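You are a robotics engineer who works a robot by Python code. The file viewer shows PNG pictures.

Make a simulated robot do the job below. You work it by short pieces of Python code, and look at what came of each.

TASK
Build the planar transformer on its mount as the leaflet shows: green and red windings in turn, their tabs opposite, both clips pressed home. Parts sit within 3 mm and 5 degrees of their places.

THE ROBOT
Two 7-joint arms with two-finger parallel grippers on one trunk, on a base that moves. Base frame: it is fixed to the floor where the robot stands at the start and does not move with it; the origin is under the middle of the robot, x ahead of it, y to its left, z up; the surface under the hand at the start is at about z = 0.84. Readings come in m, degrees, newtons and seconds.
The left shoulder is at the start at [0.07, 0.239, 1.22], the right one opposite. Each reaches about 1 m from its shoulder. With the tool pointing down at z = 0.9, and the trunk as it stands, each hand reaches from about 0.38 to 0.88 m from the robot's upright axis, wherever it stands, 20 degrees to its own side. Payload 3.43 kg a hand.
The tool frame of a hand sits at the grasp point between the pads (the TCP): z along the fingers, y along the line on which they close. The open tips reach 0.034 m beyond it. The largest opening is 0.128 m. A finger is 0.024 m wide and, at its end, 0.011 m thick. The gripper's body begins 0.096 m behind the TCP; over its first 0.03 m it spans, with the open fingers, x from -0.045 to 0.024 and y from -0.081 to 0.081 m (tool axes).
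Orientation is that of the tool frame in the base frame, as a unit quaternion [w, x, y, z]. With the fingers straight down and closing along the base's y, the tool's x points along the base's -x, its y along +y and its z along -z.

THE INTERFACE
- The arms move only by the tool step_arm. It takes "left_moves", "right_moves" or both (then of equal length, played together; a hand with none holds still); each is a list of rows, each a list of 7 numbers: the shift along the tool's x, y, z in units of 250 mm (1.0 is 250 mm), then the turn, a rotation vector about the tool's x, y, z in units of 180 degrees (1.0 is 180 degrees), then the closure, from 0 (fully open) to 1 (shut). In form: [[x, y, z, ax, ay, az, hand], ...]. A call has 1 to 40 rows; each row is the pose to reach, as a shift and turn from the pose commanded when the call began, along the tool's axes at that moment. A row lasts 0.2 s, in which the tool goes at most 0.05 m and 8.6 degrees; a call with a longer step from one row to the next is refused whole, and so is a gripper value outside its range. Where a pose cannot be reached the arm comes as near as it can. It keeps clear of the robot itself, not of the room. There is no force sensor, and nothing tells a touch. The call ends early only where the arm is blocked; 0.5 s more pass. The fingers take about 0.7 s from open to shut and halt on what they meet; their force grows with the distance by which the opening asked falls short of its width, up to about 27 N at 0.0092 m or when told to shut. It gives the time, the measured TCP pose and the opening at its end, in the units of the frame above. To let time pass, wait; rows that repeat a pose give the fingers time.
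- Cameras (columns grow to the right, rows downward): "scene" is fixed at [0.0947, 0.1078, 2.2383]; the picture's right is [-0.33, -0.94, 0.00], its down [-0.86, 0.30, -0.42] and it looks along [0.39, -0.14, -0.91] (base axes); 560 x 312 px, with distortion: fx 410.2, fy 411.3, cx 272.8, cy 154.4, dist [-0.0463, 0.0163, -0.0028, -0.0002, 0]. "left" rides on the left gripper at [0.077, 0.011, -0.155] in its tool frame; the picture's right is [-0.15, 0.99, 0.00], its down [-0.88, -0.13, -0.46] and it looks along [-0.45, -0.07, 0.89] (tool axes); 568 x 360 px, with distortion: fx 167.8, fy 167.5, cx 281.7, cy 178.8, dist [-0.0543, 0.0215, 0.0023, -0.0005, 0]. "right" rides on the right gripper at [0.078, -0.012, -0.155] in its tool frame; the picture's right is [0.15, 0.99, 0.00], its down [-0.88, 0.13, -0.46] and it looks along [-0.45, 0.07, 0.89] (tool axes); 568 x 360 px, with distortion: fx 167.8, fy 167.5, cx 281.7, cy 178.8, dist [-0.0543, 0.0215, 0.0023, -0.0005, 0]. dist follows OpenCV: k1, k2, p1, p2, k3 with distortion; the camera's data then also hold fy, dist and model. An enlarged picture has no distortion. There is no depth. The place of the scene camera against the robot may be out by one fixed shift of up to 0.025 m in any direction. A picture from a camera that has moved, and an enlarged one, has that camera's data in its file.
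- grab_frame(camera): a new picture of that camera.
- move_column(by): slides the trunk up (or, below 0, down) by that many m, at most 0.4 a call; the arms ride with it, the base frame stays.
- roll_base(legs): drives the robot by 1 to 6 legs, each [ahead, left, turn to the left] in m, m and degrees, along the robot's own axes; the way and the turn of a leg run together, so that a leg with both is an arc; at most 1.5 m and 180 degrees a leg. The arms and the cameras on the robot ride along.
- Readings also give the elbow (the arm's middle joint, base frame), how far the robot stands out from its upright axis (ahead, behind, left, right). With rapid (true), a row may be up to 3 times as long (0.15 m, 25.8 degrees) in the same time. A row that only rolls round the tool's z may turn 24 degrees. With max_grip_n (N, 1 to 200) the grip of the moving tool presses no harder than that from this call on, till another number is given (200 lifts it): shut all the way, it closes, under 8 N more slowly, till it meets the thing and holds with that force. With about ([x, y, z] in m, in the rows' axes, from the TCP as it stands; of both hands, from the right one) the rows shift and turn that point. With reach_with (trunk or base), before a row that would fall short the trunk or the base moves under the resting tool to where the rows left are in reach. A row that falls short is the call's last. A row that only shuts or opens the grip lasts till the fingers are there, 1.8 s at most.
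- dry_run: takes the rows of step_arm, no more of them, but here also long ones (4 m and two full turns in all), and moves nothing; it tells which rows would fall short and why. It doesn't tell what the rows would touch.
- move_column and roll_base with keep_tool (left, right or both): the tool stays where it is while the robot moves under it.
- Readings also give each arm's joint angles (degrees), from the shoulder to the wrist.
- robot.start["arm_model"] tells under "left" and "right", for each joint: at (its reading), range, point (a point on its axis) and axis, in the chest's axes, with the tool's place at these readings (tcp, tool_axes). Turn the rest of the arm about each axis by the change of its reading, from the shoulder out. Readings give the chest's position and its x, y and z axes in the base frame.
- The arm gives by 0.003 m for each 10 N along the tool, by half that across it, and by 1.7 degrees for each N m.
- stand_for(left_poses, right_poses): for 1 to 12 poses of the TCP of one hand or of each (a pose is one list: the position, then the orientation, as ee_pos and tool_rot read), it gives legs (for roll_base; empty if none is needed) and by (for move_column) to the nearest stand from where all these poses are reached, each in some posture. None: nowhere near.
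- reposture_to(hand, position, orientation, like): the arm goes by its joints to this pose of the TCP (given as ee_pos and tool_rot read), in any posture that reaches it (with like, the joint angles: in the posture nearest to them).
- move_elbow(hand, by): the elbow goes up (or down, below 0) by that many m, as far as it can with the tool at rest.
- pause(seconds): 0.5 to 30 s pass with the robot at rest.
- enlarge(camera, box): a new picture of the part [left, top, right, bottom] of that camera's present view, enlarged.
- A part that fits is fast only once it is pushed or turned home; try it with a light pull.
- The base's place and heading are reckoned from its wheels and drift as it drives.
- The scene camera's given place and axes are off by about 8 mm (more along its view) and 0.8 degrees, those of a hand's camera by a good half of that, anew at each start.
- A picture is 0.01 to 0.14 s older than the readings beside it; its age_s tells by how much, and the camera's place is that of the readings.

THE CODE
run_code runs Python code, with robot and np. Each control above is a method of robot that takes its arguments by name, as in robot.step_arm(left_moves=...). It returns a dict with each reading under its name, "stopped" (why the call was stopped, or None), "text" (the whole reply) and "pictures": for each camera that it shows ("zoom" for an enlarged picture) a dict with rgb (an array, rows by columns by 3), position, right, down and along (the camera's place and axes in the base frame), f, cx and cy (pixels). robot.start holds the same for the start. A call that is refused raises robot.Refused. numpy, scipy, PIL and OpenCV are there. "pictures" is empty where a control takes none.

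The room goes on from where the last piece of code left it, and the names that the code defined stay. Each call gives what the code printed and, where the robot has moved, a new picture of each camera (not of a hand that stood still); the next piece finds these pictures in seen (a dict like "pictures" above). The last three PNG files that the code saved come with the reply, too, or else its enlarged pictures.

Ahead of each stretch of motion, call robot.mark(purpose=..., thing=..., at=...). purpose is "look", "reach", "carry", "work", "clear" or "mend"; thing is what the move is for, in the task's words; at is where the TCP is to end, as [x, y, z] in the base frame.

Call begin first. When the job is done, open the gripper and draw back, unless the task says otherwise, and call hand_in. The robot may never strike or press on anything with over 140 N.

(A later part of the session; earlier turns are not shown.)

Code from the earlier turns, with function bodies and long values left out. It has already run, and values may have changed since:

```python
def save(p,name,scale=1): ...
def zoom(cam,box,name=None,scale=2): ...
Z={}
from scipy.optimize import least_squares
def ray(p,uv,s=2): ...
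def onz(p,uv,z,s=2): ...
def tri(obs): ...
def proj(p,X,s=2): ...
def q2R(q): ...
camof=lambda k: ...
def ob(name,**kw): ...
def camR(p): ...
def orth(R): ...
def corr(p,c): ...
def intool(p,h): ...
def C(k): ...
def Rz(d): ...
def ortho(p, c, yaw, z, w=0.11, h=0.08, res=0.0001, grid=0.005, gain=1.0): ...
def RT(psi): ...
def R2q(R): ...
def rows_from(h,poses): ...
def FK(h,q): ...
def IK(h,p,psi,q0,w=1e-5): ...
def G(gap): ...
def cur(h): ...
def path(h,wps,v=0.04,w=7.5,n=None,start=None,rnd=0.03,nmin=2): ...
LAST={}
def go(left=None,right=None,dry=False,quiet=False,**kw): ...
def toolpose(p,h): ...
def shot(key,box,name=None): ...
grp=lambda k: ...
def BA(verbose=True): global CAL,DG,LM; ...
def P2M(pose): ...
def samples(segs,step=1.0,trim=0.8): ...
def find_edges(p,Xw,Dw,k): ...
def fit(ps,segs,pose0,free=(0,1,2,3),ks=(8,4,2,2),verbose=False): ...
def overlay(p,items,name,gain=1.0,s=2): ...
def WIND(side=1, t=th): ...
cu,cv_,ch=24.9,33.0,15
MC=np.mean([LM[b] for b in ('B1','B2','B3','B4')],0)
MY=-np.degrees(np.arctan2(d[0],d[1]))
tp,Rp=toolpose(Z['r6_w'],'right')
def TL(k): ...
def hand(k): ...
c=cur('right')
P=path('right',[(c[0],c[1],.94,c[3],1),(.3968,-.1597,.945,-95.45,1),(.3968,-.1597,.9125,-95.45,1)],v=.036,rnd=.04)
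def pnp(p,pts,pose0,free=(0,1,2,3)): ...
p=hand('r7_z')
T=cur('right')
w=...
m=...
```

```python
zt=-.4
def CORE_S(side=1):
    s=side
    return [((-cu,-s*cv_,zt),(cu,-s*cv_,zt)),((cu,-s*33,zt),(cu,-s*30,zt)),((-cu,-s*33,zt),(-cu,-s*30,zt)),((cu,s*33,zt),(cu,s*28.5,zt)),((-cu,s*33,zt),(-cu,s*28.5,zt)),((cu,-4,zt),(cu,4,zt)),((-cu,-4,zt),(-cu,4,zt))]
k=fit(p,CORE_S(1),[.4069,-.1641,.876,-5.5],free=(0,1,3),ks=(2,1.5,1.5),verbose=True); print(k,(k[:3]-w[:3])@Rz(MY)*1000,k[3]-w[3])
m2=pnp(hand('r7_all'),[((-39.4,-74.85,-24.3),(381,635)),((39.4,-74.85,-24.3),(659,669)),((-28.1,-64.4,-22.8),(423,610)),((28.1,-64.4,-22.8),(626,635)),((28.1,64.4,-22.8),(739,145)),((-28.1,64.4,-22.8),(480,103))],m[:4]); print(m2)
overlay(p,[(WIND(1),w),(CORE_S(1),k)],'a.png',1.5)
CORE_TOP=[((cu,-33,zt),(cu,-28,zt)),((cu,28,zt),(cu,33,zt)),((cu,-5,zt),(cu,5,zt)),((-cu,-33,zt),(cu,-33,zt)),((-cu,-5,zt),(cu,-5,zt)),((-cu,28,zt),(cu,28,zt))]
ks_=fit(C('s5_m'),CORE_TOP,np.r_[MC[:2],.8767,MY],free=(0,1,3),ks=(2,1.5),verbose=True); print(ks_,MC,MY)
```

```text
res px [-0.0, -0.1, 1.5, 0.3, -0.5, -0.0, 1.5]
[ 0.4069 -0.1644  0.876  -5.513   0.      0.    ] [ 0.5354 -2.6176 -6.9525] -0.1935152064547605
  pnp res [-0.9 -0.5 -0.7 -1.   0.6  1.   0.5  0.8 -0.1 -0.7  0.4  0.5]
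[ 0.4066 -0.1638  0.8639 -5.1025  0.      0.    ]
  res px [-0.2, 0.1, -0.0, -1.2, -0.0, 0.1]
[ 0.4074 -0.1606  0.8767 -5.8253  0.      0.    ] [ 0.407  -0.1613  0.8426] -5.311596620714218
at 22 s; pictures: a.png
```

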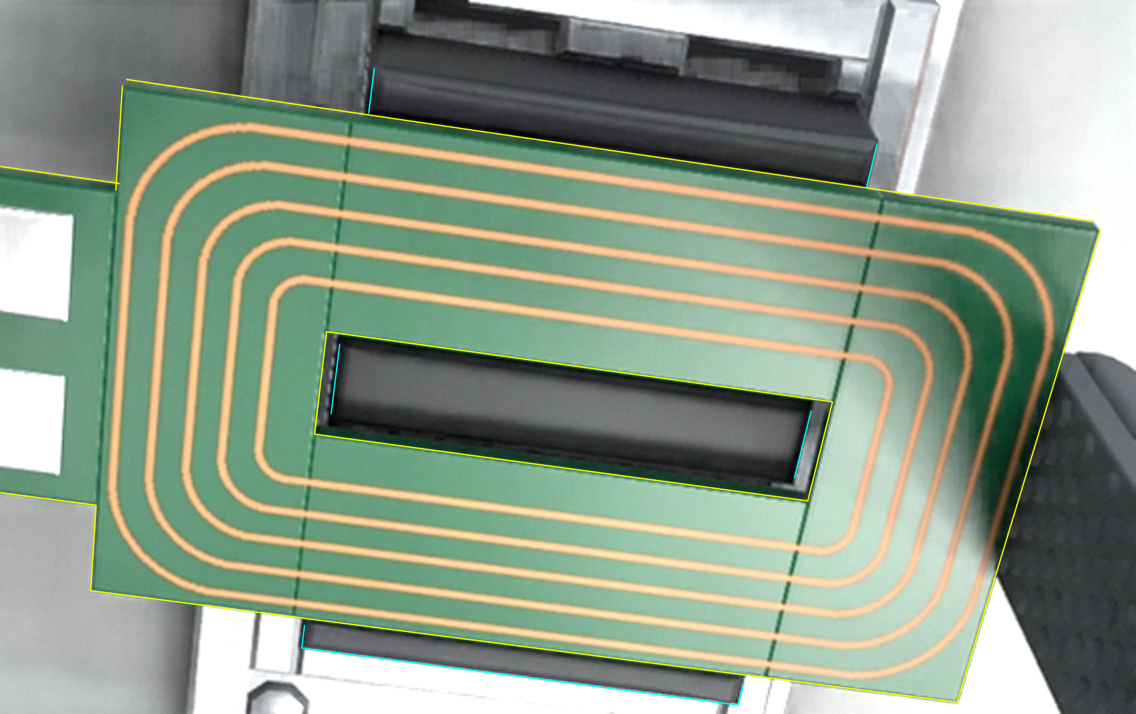

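```python
robot.mark(purpose='carry',thing='first green winding onto the core',at=[.3972,-.1612,.8985])
def delta(h,du,dv,dz,dpsi=0,prof=((.7,.4),(1,1))):
    c=cur(h); d=np.r_[Rz(MY)@np.array([du,dv,dz])/1000,dpsi,0]
    return [c+d*np.array([a,a,b,a,1]) for a,b in prof]
r=go(right=delta('right',.5,-2.2,-3.8,-.2))
shot('r8_z',[240,135,335,195],'a.png'); shot('r8_all',[215,92,360,212])
th=2.0
p=hand('r8_z'); T=cur('right')
w=fit([hand('r8_all'),p],[WIND(1,th)[:8]]*2,np.r_[T[:3]+Rz(T[3]+90)@np.array([.010,-.0012,-.0296]),-5.5],ks=(2,1.5,1.5),verbose=True); print(w,(w[:3]-T[:3])@Rz(T[3]+90)*1000)
k=fit(p,CORE_S(1),[.4069,-.1642,.876,-5.5],free=(0,1,3),ks=(2,1.5,1.5),verbose=True); print(k,(k[:3]-w[:3])@Rz(MY)*1000,k[3]-w[3])
save(ortho(p,w,w[3],w[2],w=.09,h=.07,res=.00008,gain=1.8),'b.png')
```

```text
right cmd [  0.3971  -0.1619   0.9087 -95.65     1.    ] err mm [0.4 1.9 0.6] deg [ 0.08 -0.08  0.06] gap 0.1132 [75.3, 41.4, -87.3, 139.1, -102.9, 93.7, 12.7]
t 22.6 base [-0.0022, -0.0009, -0.1] chest [0.0049, 0.0005, 1.2183]
  res px [0.5, 0.3, 0.3, -0.4, -0.2, 0.1, -0.7, -0.2]
  res px [0.1, -0.1, 0.2, None, -0.5, -0.4, 0.3, 0.1]
[ 0.4069 -0.164   0.8792 -5.511   0.      0.    ] [  9.935   -1.0446 -29.4635]
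  res px [-0.0, 0.4, None, 0.1, -0.7, -0.1, -1.5]
[ 0.4067 -0.1645  0.876  -5.6997  0.      0.    ] [-0.1329 -0.5309 -3.2365] -0.1886337500483375
at 23 s; pictures: scene, right, a.png, b.png
```

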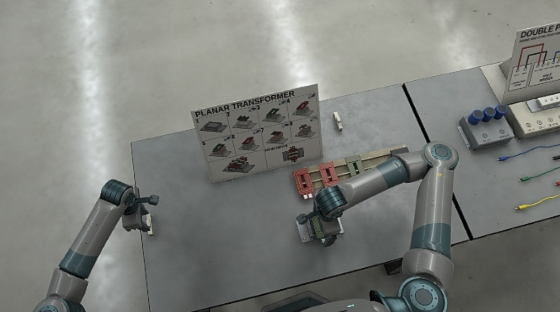

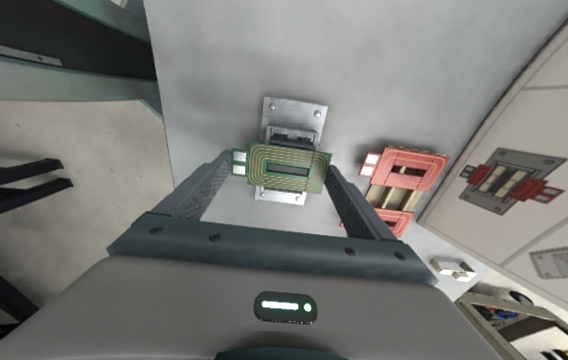

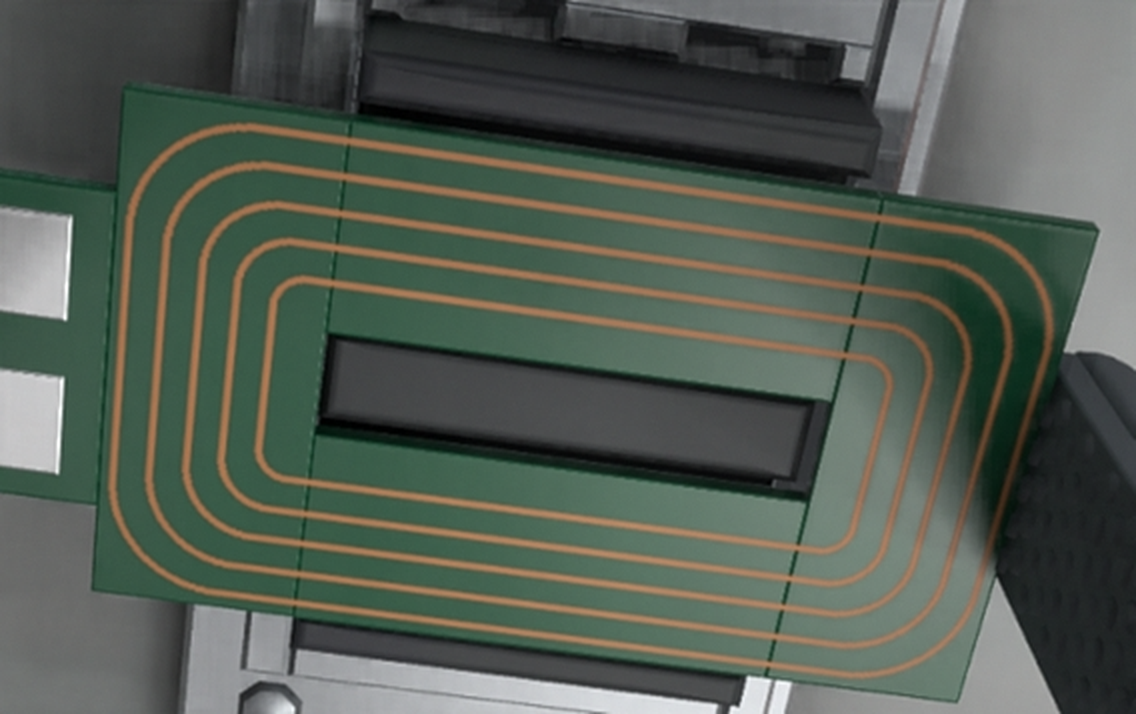

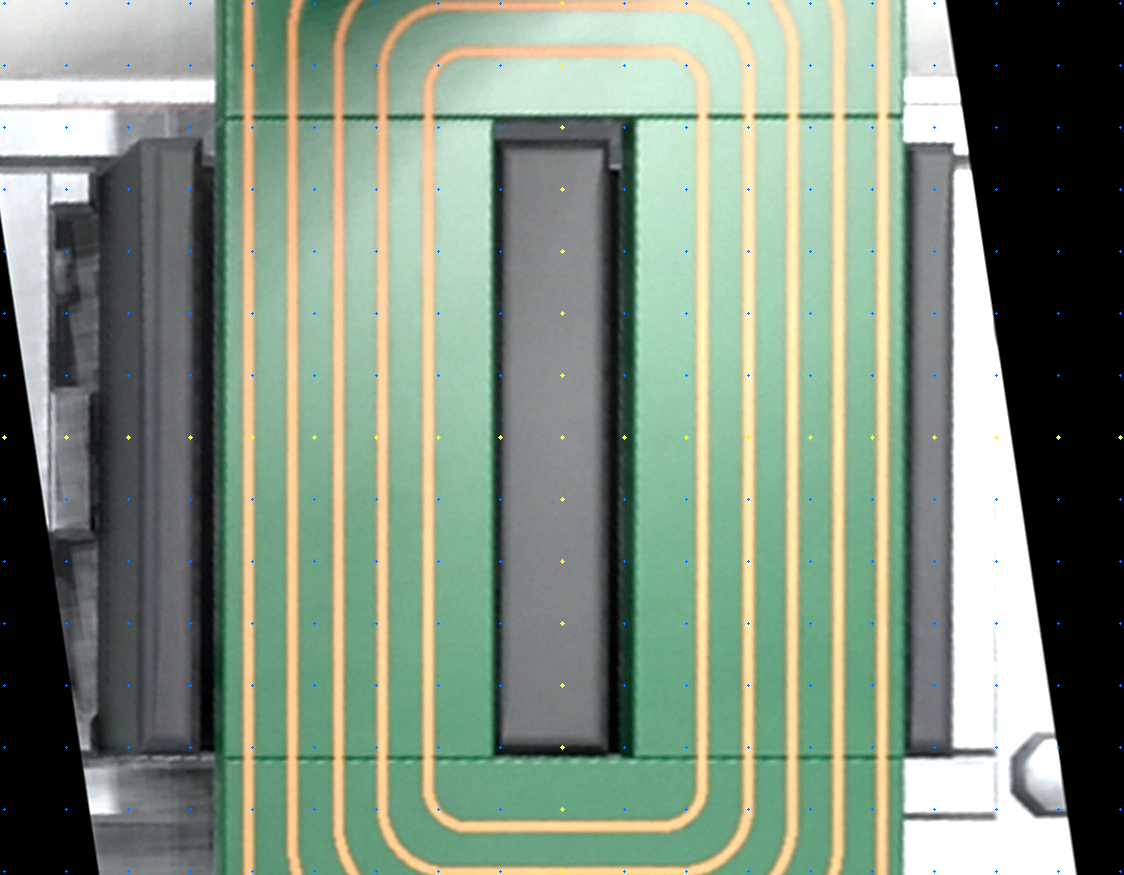

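```python
r=go(right=delta('right',-.35,-.15,-11.0,-.2,prof=((1,.1),(1,.45),(1,.8),(1,1))))
shot('r9_z',[240,135,335,195],'a.png'); shot('r9_all',[215,92,360,212],'b.png')
p=hand('r9_z'); T=cur('right')
w=fit([hand('r9_all'),p],[WIND(1,th)[1:8]]*2,np.r_[T[:3]+Rz(T[3]+90)@np.array([.010,-.0012,-.0296]),-5.7],ks=(2,1.5,1.5),verbose=True); print(w,(w[:3]-T[:3])@Rz(T[3]+90)*1000)
k=fit(p,CORE_S(1),[.4067,-.1643,.876,-5.7],free=(0,1,2,3),ks=(2,1.5,1.5),verbose=True); print(k,(k[:3]-w[:3])@Rz(MY)*1000,k[3]-w[3])
```

```text
right cmd [  0.3967  -0.1621   0.8977 -95.85     1.    ] err mm [0.6 1.6 2.9] deg [ 0.08 -0.09  0.26] gap 0.1132 [74.2, 41.5, -88.0, 138.9, -104.6, 93.3, 12.3]
t 23.5 base [-0.0022, -0.0009, -0.1] chest [0.0048, 0.0005, 1.2184]
  res px [0.2, 0.2, 0.0, 0.1, 0.1, -0.2, -0.5]
  res px [0.0, -0.0, None, -0.2, -0.3, -0.8, -0.3]
[ 0.4065 -0.1644  0.8679 -5.7799  0.      0.    ] [  9.9949  -1.3148 -29.8021]
  res px [0.0, None, 0.2, -0.0, -0.1, -0.0, -0.1]
[ 0.4066 -0.1633  0.8767 -5.8481  0.      0.    ] [-0.0505  1.0309  8.7819] -0.06813050184870395
at 24 s; pictures: scene, right, a.png, b.png
```

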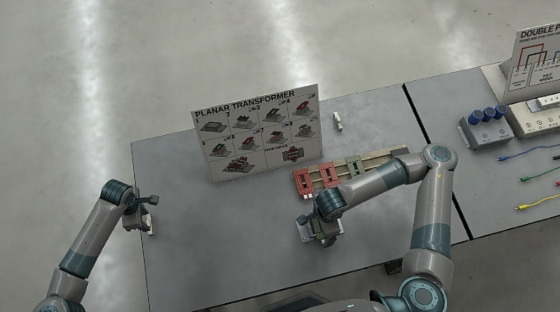

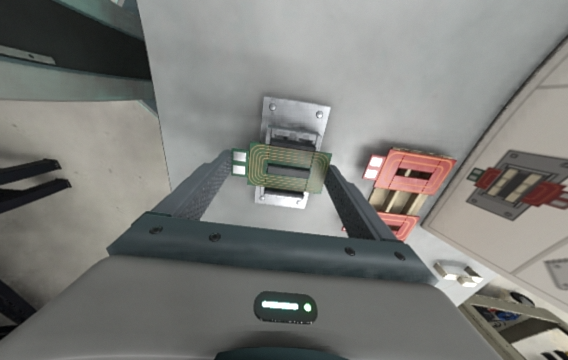

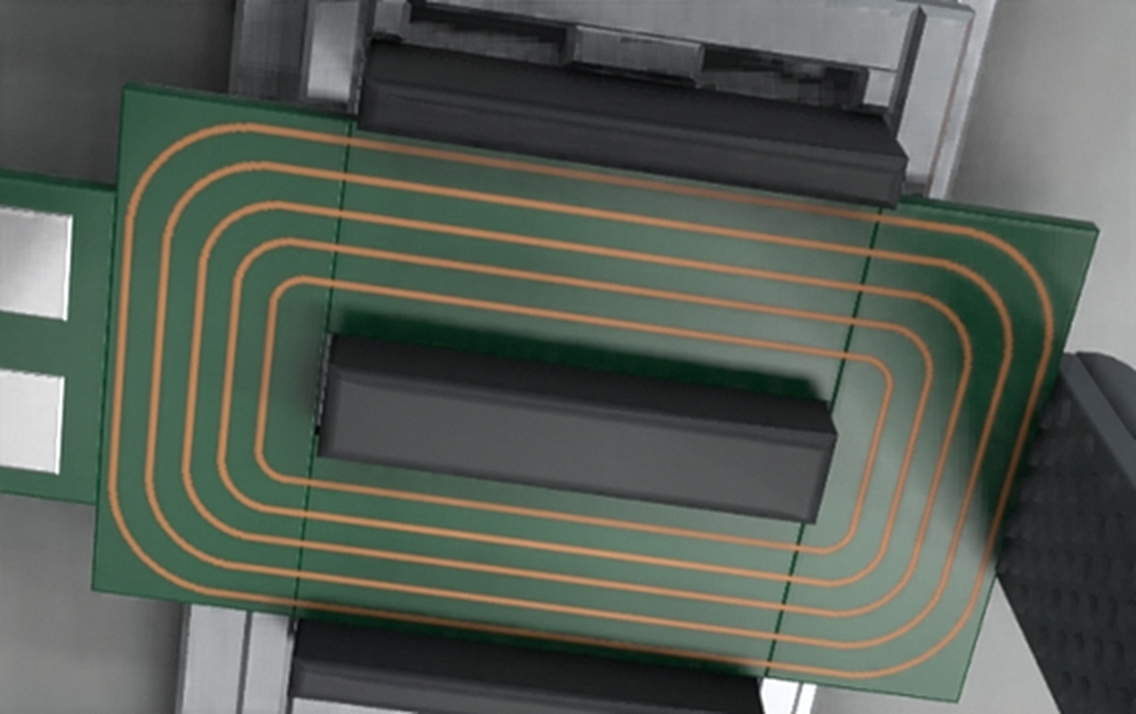

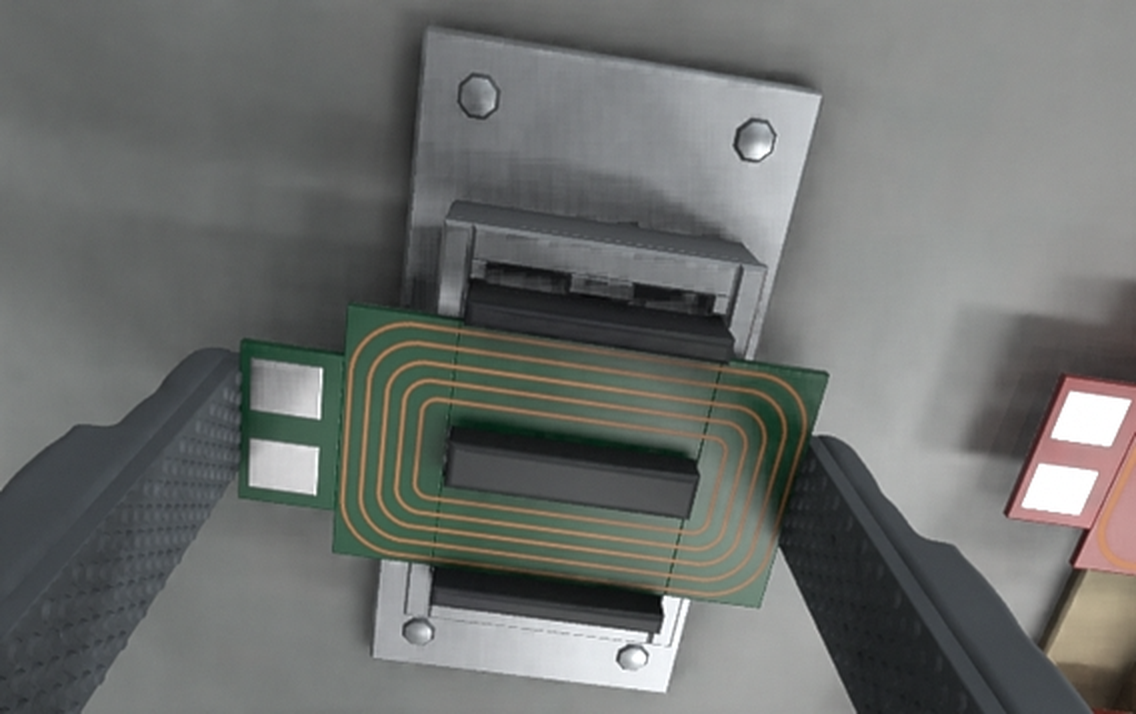

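```python
for seq in ([(.3967,-.1621,.94,-95.8,0),(.5577,-.26,.94,-95.4,0),(.5577,-.26,.885,-95.4,0),(.5577,-.26,.945,-95.4,0),(.48,-.22,.95,-5,0),(.417,-.163,.95,84.3,0),(.417,-.163,.9,84.3,0),(.417,-.163,.9,87,0),(.417,-.163,.94,84.3,0),(.55,-.36,.94,-95.4,0)],
            [(.3967,-.1621,.94,-95.8,0),(.48,-.22,.95,-185,0),(.5577,-.26,.94,-275.4,0),(.5577,-.26,.885,-275.4,0),(.5577,-.26,.94,-275.4,0),(.48,-.22,.95,-185,0),(.3967,-.1621,.94,-95.8,0),(.48,-.165,.95,-185,0),(.565,-.165,.94,-275.4,0),(.565,-.165,.885,-275.4,0)]):
    go(right=seq,dry=True)
q=np.array(LAST['right_joint angles'])
for x,y,z,psi in [(.48,-.22,.95,-5),(.417,-.163,.95,84.3),(.417,-.163,.9,84.3)]:
    q,e=IK('right',np.array([x,y,z]),psi,q); print((x,y,z,psi),q.round(0),round(e,4),FK('right',q)[2][3])
r2=fit(C('r_rack'),WIND(-1,2)[:8],[.5681,-.2586,.8555,-5.36],free=(0,1,3),ks=(2,1.5,1),verbose=True); print(r2)
r1=fit(C('r_f2'),WIND(-1,2)[:8],[.5757,-.1649,.8555,-5.36],free=(0,1,3),ks=(2,1.5,1),verbose=True); print(r1)
```

```text
every row is in reach
every row is in reach
(0.48, -0.22, 0.95, -5) [ 82.  49. -86. 126. -95.  92. -98.] 0.0 [ 0.3735 -0.5409  1.1788]
(0.417, -0.163, 0.95, 84.3) [  83.   42.  -89.  136.  -96.   91. -170.] 0.0 [ 0.4085 -0.5011  1.1827]
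(0.417, -0.163, 0.9, 84.3) [  78.   42.  -93.  134. -103.   89. -171.] 0.0 [ 0.4039 -0.5007  1.1508]
  res px [-0.1, 0.0, 0.7, -0.7, 0.1, -0.1, -0.7, 0.2]
[ 0.5675 -0.2591  0.8555 -5.427   0.      0.    ]
  res px [-0.2, 0.2, 0.6, -0.4, -0.0, 0.2, -0.2, 0.1]
[ 0.5759 -0.1647  0.8555 -5.4167  0.      0.    ]
at 24 s; pictures: scene
```

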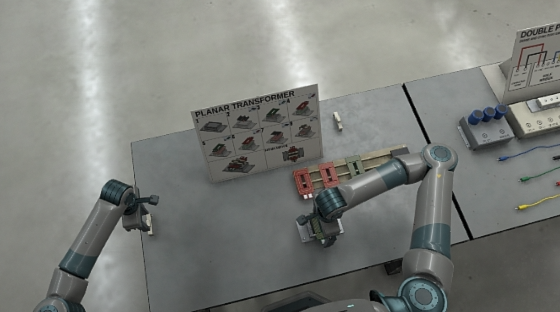

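```python
robot.mark(purpose='clear',thing='first green winding',at=[.397,-.161,.899])
c=cur('right'); o=c.copy(); o[4]=0
r=go(right=[o],quiet=True)
robot.mark(purpose='reach',thing='first red winding',at=[.5575,-.2582,.886])
T=(.5572,-.2603,.8852,-95.45,0)
P=path('right',[(c[0],c[1],.95,c[3],0),(T[0],T[1],.95,T[3],0),T],v=.032,rnd=.03)
print(np.array(P))
r=go(right=P)
shot('r10_w',[215,130,345,212],'a.png'); shot('s10_m',[278,200,362,252],'b.png')
p=hand('r10_w'); T=cur('right')
w=fit(p,WIND(1,th)[:8],np.r_[T[:3]+Rz(T[3]+90)@np.array([.010,0,-.0304]),-5.4],ks=(3,2,1.5,1.5),verbose=True); print(w,(w[:3]-T[:3])@Rz(T[3]+90)*1000)
overlay(p,[(WIND(1,th),w)],'c.png')
```

```text
[[  0.3967  -0.1621   0.9126 -95.85     0.    ]
 [  0.4013  -0.1649   0.9412 -95.8385   0.    ]
 [  0.4247  -0.1792   0.95   -95.7802   0.    ]
 [  0.4502  -0.1948   0.95   -95.7168   0.    ]
 [  0.4756  -0.2103   0.95   -95.6534   0.    ]
 [  0.501   -0.2259   0.95   -95.59     0.    ]
 [  0.5265  -0.2415   0.95   -95.5266   0.    ]
 [  0.5504  -0.2562   0.9428 -95.4669   0.    ]
 [  0.5572  -0.2603   0.915  -95.45     0.    ]
 [  0.5572  -0.2603   0.8941 -95.45     0.    ]
 [  0.5572  -0.2603   0.8852 -95.45     0.    ]]
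right cmd [  0.5572  -0.2603   0.8852 -95.45     0.    ] err mm [-0.3  0.3  0.7] deg [ 0.08 -0.08 -0.14] gap 0.128 [75.3, 49.0, -85.4, 111.1, -101.5, 87.2, -22.4]
t 26.8 base [-0.0022, -0.0009, -0.1] chest [0.0058, -0.0005, 1.2204]
  res px [-0.0, 0.0, 0.0, 0.2, 0.6, -0.0, -0.7, 0.7]
[ 0.5678 -0.2615  0.8541 -5.4094  0.      0.    ] [ 10.7044  -0.16   -31.0654]
at 27 s; pictures: scene, right, a.png, b.png, c.png
```

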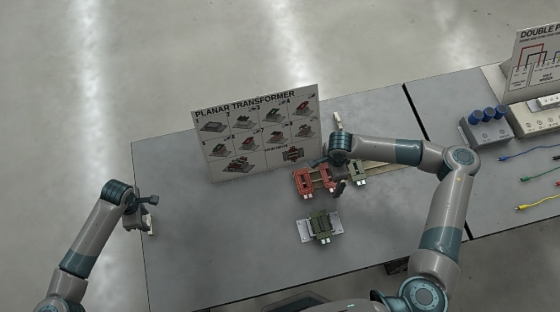

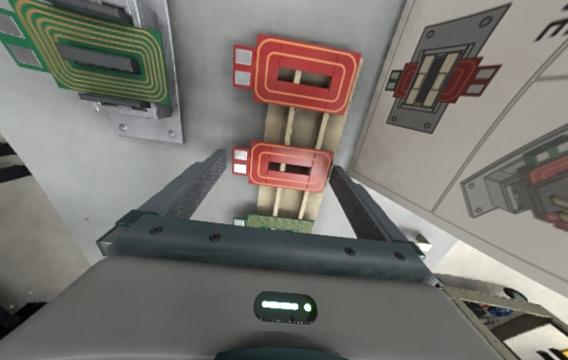

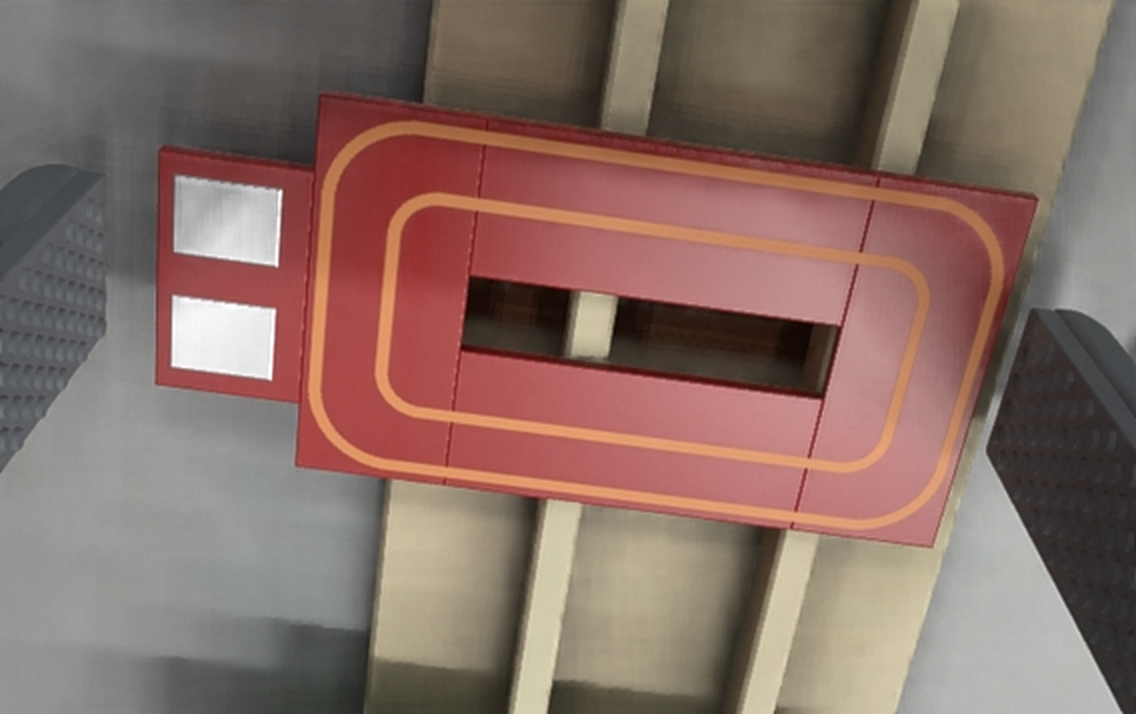

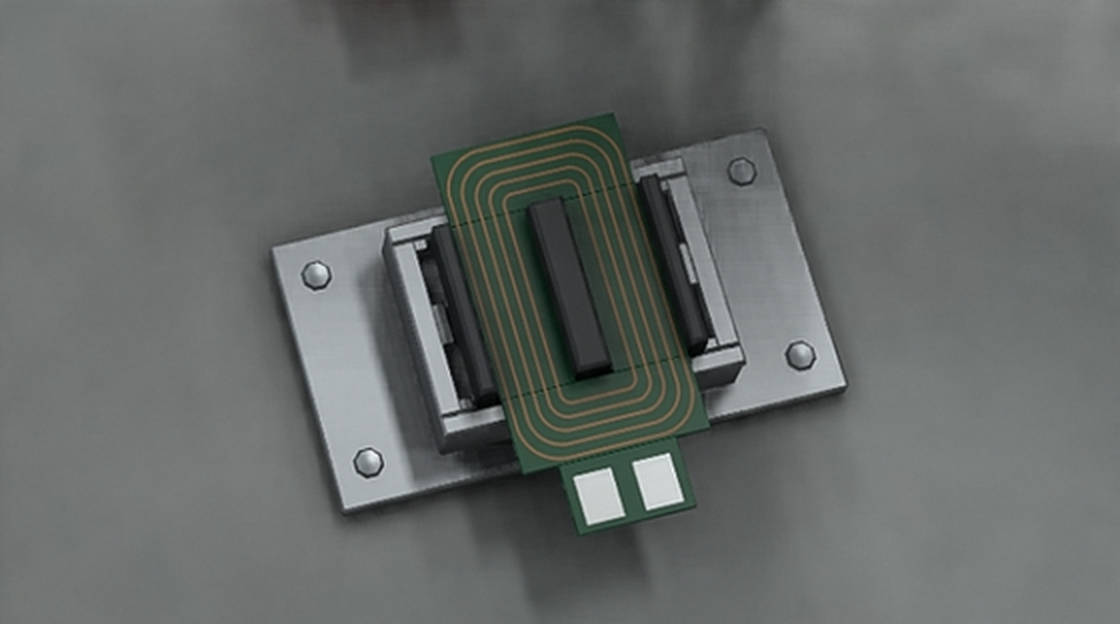

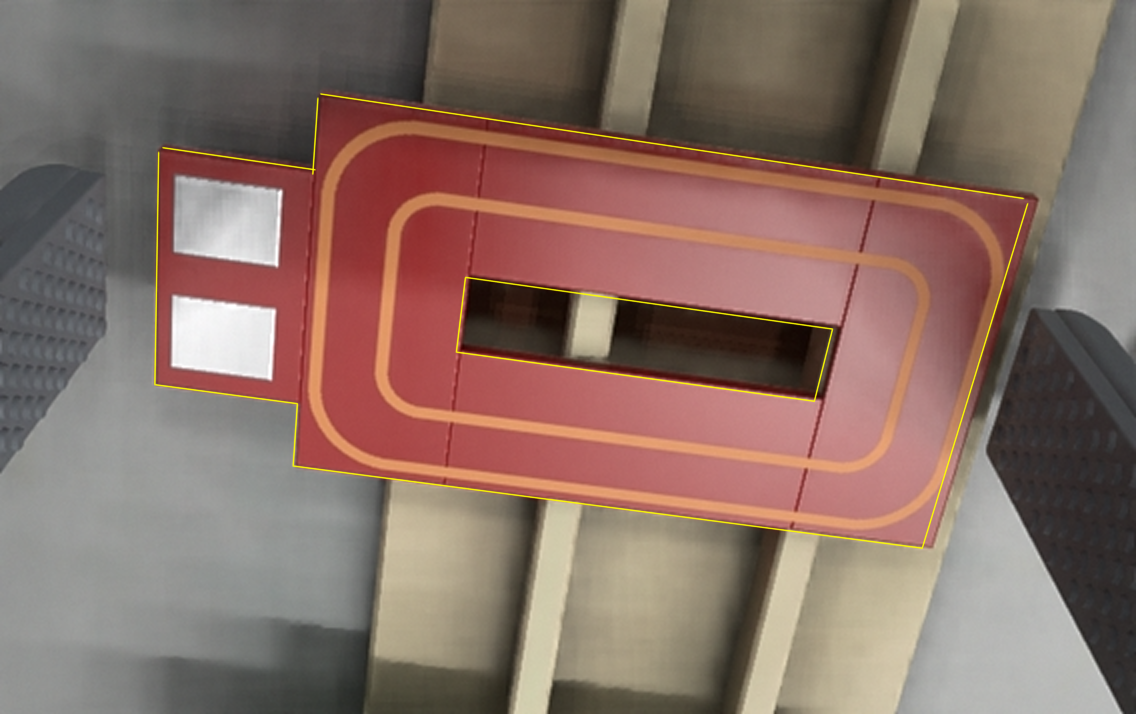

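```python
wu,wv,wt,tv,su,sv,th=47.0,27.2,67.0,17.0,25.65,5.6,2.0
def rel(w,T): return (w[:3]-T[:3])@Rz(T[3]+90)*1000
w=pnp(p,[((-wu,-wv,0),(296,466)),((wu,-wv,0),(933,547)),((-wt,-tv,0),(156,384)),((wu,wv,0),(1036,199)),((-wu,wv,0),(319,101)),((-wt,tv,0),(160,153))],w[:4]); print(rel(w,T))
w=fit(p,WIND(1,th)[:8],w[:4],ks=(1.5,1.2),verbose=True); print(w,rel(w,T))
w6=fit(hand('r6_w'),WIND(1,th)[:8],[0.5552,-0.457,0.8546,-5.48],ks=(1.5,1.2),verbose=True); print(w6,rel(w6,Z['r6_w']['cmd']))
shot('r10_m',[0,0,190,150],'a.png'); shot('r10_R1',[225,28,370,120],'b.png');
```

```text
pnp res [ 0.6  1.7 -2.   0.   1.4  2.8 -0.1  0.1  0.3 -3.8 -0.3 -0.3]
[ 11.272    0.8325 -29.2277]
  res px [-0.2, 0.1, -0.2, 0.1, -0.1, 0.2, -0.6, 0.0]
[ 0.5683 -0.2603  0.8564 -5.2448  0.      0.    ] [ 11.0637   1.0667 -28.8114]
  res px [-0.4, 0.1, -0.3, 0.1, -0.2, 0.3, 0.9, -0.3]
[ 0.5552 -0.457   0.8549 -5.4836  0.      0.    ] [  9.9401  -1.246  -29.3532]
at 27 s; pictures: a.png, b.png
```

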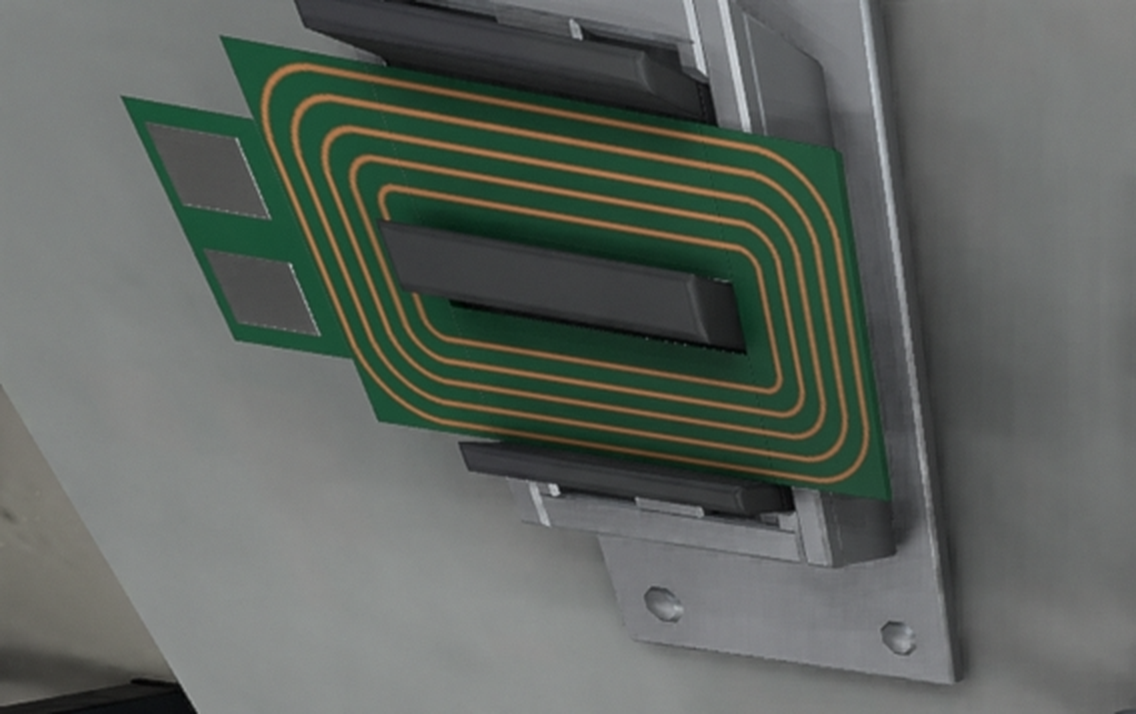

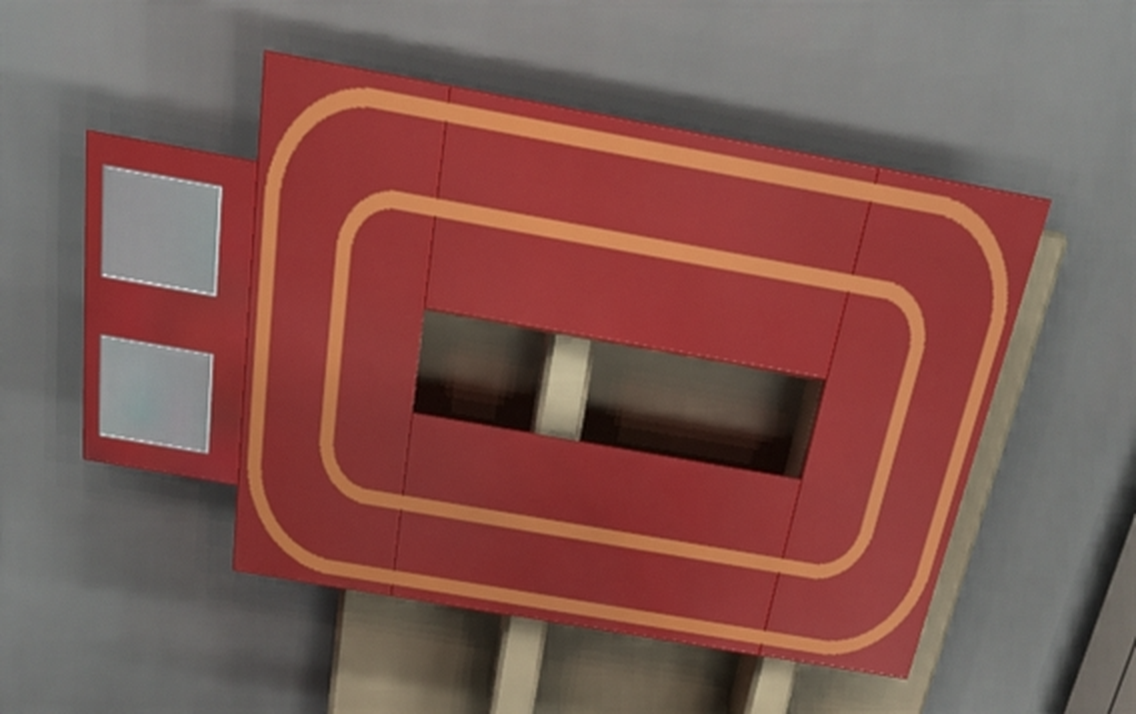

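```python
P=delta('right',1.0,.6,1.5,.1,prof=((1,1),(1,1))); P[1][4]=1.0
r=go(right=P)
shot('r11_w',[215,130,345,212],'a.png')
p=hand('r11_w'); T=cur('right')
w=fit(p,WIND(1,th)[:8],np.r_[T[:3]+Rz(T[3]+90)@np.array([.010,.0004,-.0304]),-5.3],ks=(2,1.5,1.2),verbose=True); print(w,rel(w,T))
overlay(p,[(WIND(1,th),w)],'a.png')
```

```text
right cmd [  0.5583  -0.2598   0.8867 -95.35     1.    ] err mm [0.3 0.8 0.4] deg [-0.08  0.08  0.08] gap 0.1133 [75.5, 48.7, -85.3, 110.8, -101.3, 87.4, -22.8]
t 27.8 base [-0.0022, -0.0009, -0.1] chest [0.0055, -0.0005, 1.2205]
  res px [-0.3, 0.2, -0.3, 0.2, -0.3, 0.3, 0.3, -0.3]
[ 0.5681 -0.2605  0.856  -5.5632  0.      0.    ] [  9.8832   0.2564 -30.6943]
at 28 s; pictures: scene, right, a.png
```

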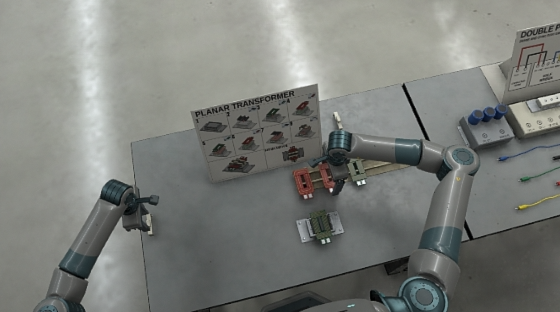

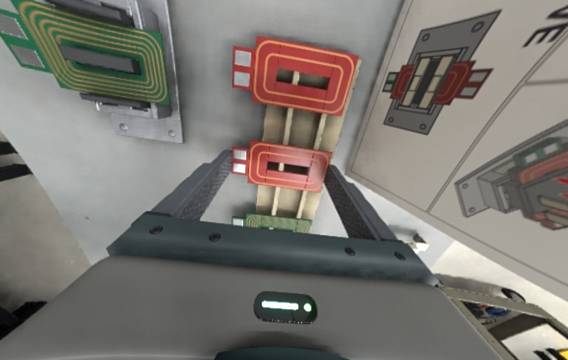

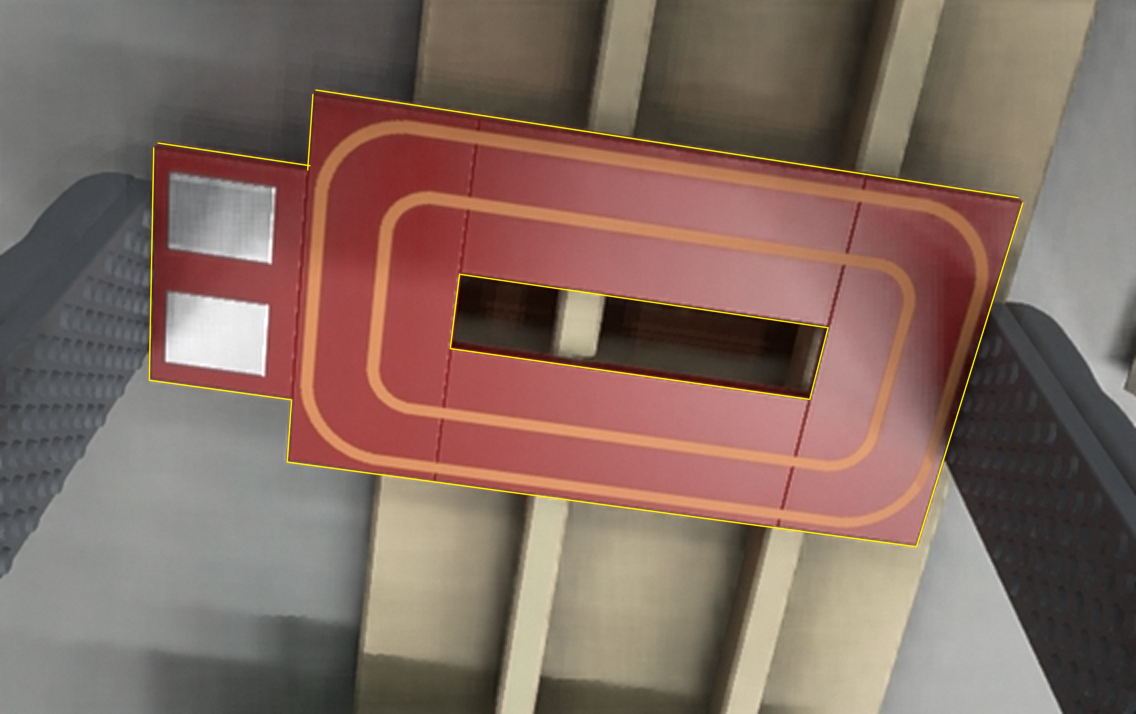

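```python
robot.mark(purpose='carry',thing='first red winding to the core, tabs opposite',at=[.4168,-.1623,.913])
c=cur('right')
P=path('right',[(c[0],c[1],.905,c[3],1),(.535,-.245,.94,c[3]+35,1),(.425,-.17,.94,c[3]+160,1),(.4165,-.1645,.925,84.45,1),(.4165,-.1645,.912,84.45,1)],v=.02,w=8.3,rnd=.02)
print(len(P),np.abs(np.diff(np.array(P)[:,3])).max()); go(right=P,dry=True)
r=go(right=P)
shot('r12_z',[240,135,335,195],'a.png'); shot('r12_all',[215,92,360,212],'b.png');
```

```text
25 8.009170250413348
every row is in reach
right cmd [ 0.4165 -0.1645  0.912  84.45    1.    ] err mm [-0.4  1.1  0.6] deg [-0.15  0.17  0.04] gap 0.1132 [80.4, 41.7, -92.5, 135.8, -101.3, 89.2, -170.2]
t 33.2 base [-0.0022, -0.0009, -0.1] chest [0.0057, -0.0002, 1.2206]
at 33 s; pictures: scene, right, a.png, b.png
```

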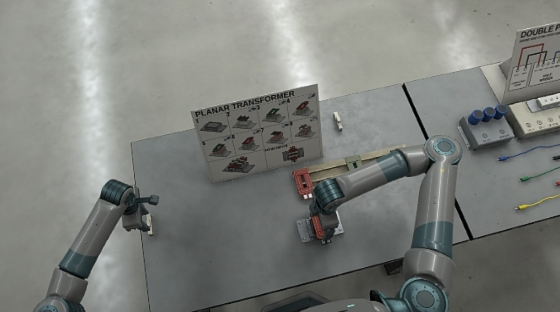

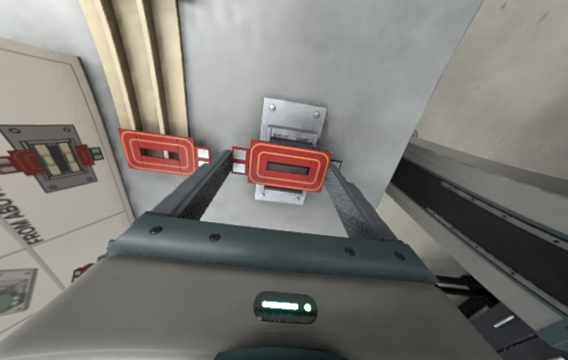

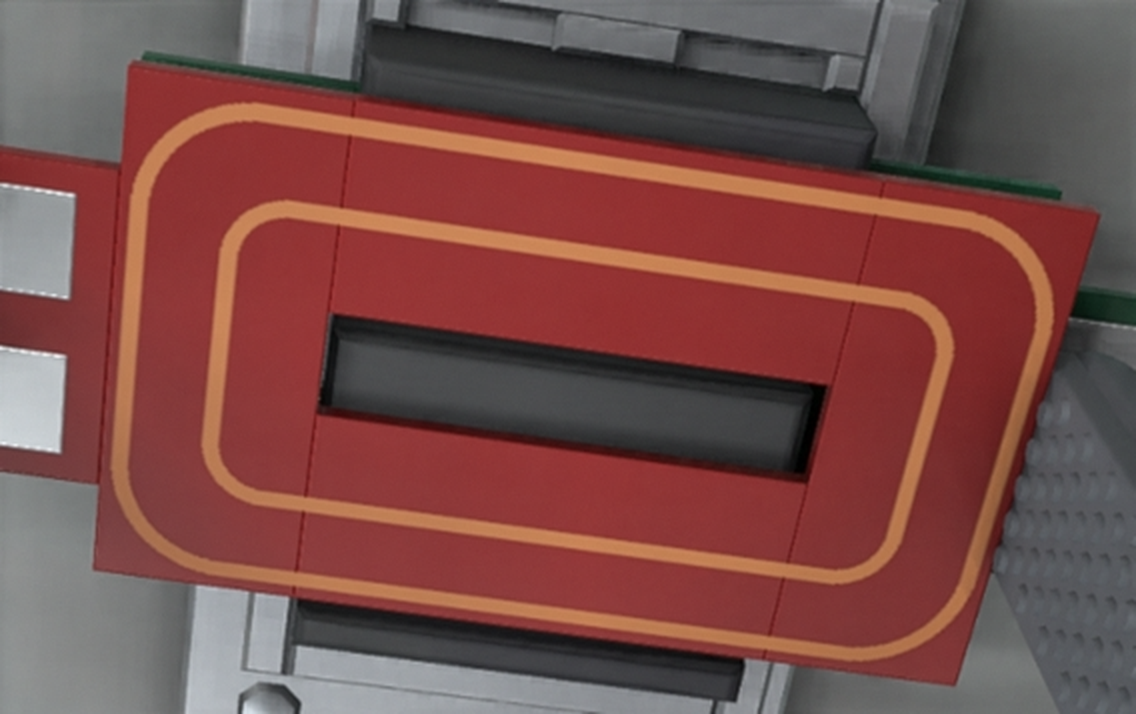

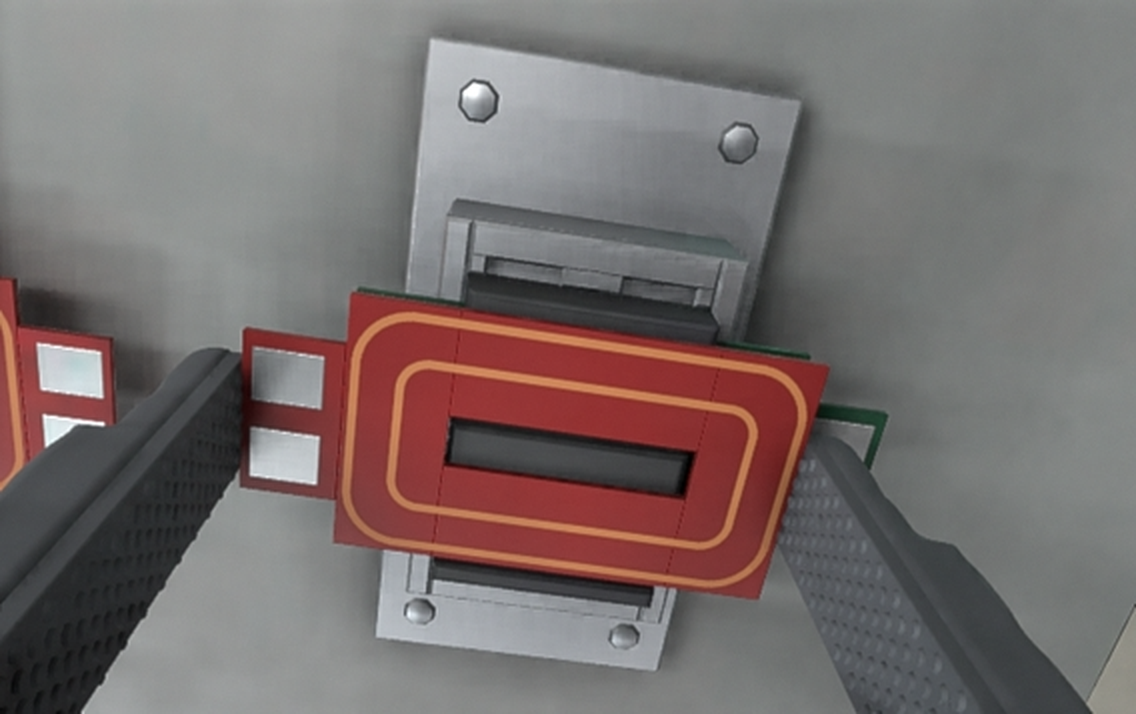

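```python
def bolts(p,uv,flip=False,m0=(.4066,-.1638,.864,-5.3)):
    # picture order: top-left, top-right, bottom-left, bottom-right
    s=-1 if flip else 1
    X=[(-28.1*s,64.4*s,-22.8),(28.1*s,64.4*s,-22.8),(-28.1*s,-64.4*s,-22.8),(28.1*s,-64.4*s,-22.8)]
    return pnp(p,list(zip(X,uv)),m0)
m8=bolts(hand('r7_all'),[(480,103),(739,145),(423,610),(626,635)]); print('r7',m8)
m9=bolts(hand('r9_all'),[(478,96),(755,140),(418,631),(632,657)]); print('r9',m9)
m=bolts(hand('r12_all'),[(478,101),(738,143),(419,611),(623,636)],True); print('r12',m)
p=hand('r12_z'); T=cur('right')
w=fit([hand('r12_all'),p],[WIND(1,th)[:8]]*2,np.r_[T[:3]+Rz(T[3]+90)@np.array([.0099,.0003,-.0307]),T[3]+89.9],ks=(2,1.5,1.2),verbose=True); print(w,rel(w,T))
k=fit(p,CORE_S(-1),[m[0],m[1],m[2]+.0122,-5.7],free=(0,1,3),ks=(2,1.5,1.5),verbose=True); print(k,(k[:3]-w[:3])@Rz(MY)*1000,k[3]-w[3]+180)
save(ortho(p,w,w[3],w[2],w=.09,h=.07,res=.00008,gain=1.8),'b.png')
print((p['position']-w[:3])@Rz(w[3])*1000)
```

```text
pnp res [ 0.6  0.3 -0.4 -0.6  0.1  0.2 -0.3  0.2]
r7 [ 0.4065 -0.1638  0.8636 -5.1929  0.      0.    ]
  pnp res [ 0.7 -0.3 -0.8 -0.1  0.4  0.3 -0.3  0.4]
r9 [ 0.4066 -0.1638  0.8626 -5.6109  0.      0.    ]
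  pnp res [ 0.1 -0.3 -0.3  0.1  0.3 -0.3 -0.   0.5]
r12 [ 0.4075 -0.1609  0.8644 -5.4781  0.      0.    ]
  res px [-0.2, 0.1, 0.2, -0.1, 0.1, 0.3, -0.1, -0.1]
  res px [0.2, -0.2, 0.0, None, -0.2, -0.2, -0.3, 0.2]
[  0.4066  -0.164    0.8814 174.2332   0.       0.    ] [  9.8851   0.4182 -30.5863]
  res px [-0.0, -0.2, None, 0.3, 0.0, 0.6, -0.2]
[ 0.4075 -0.1608  0.8766 -5.6466  0.      0.    ] [ 0.6116  3.1935 -4.8232] 0.12012888445576664
[-20.1507  78.9451 183.31  ]
at 33 s; pictures: b.png
```

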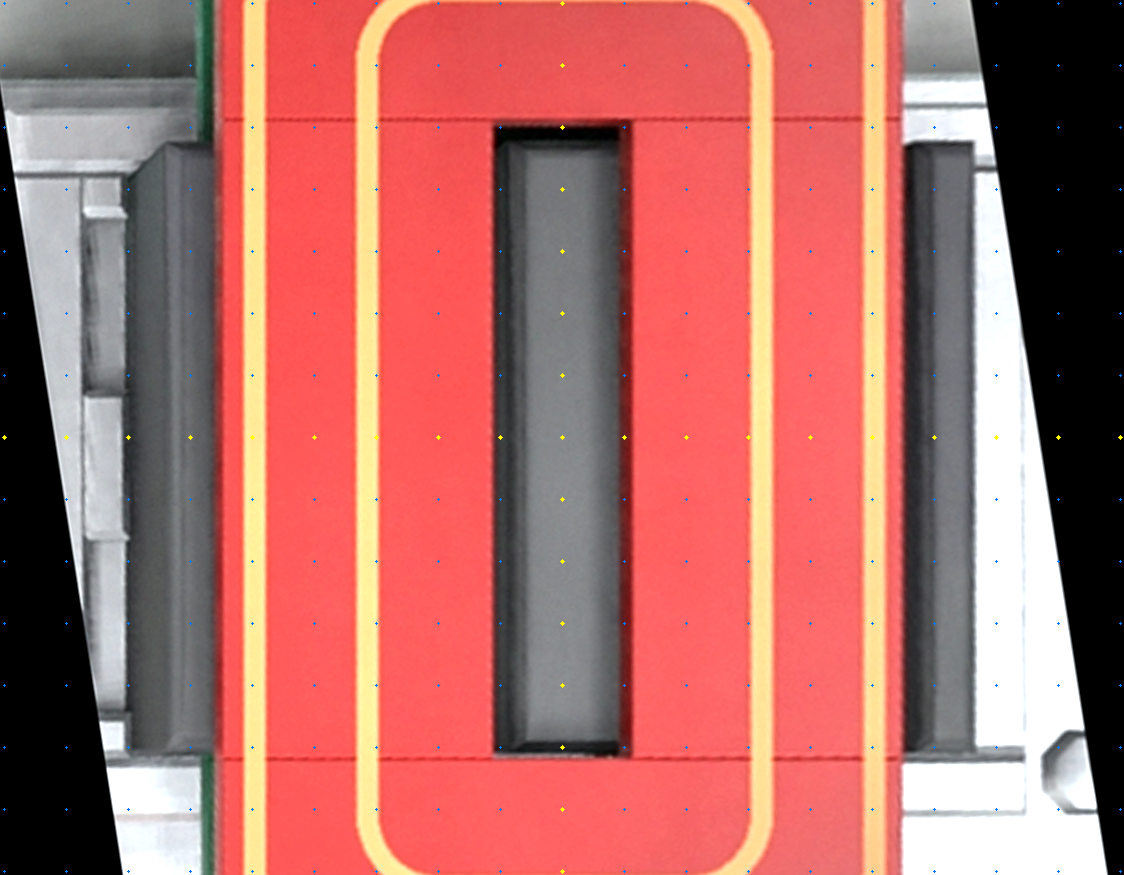

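```python
p=hand('r10_m')
g=pnp(p,[((-wu,wv,0),(220,36)),((-wt,tv,0),(121,96)),((-wt,-tv,0),(235,340)),((-wu,-wv,0),(379,420)),((wu,-wv,0),(877,498)),((wu,wv,0),(828,150))],[.4066,-.164,.868,-5.7]); print(g)
kk=pnp(p,[((-cu,5,-.3),(380,221)),((-cu,-5,-.3),(402,290)),((-cu,-28,-.3),(458,442)),((-cu,-33,-.3),(468,470)),((-cu,28,-.3),(303,26))],np.r_[g[:2],g[2]+.008,g[3]],free=(1,2)); print(kk,(kk-g)*1000)
print((p['position']-g[:3])@Rz(g[3])*1000)
save(ortho(p,g,g[3],g[2],w=.09,h=.11,res=.0001,gain=1.8),'b.png')
```

```text
pnp res [-0.6  0.9  0.8  0.1  0.4 -1.2 -1.6 -0.7  3.2  0.4 -1.8  0.2]
[ 0.4039 -0.163   0.8682 -5.3309  0.      0.    ]
  pnp res [-4.9 -2.6  0.2  0.6 -0.1 -2.7  1.  -1.2  1.9  5. ]
[ 0.4039 -0.1624  0.8759 -5.3309  0.      0.    ] [0.     0.5602 7.6939 0.     0.     0.    ]
[151.9167  -3.1658 169.6921]
at 33 s; pictures: b.png
```

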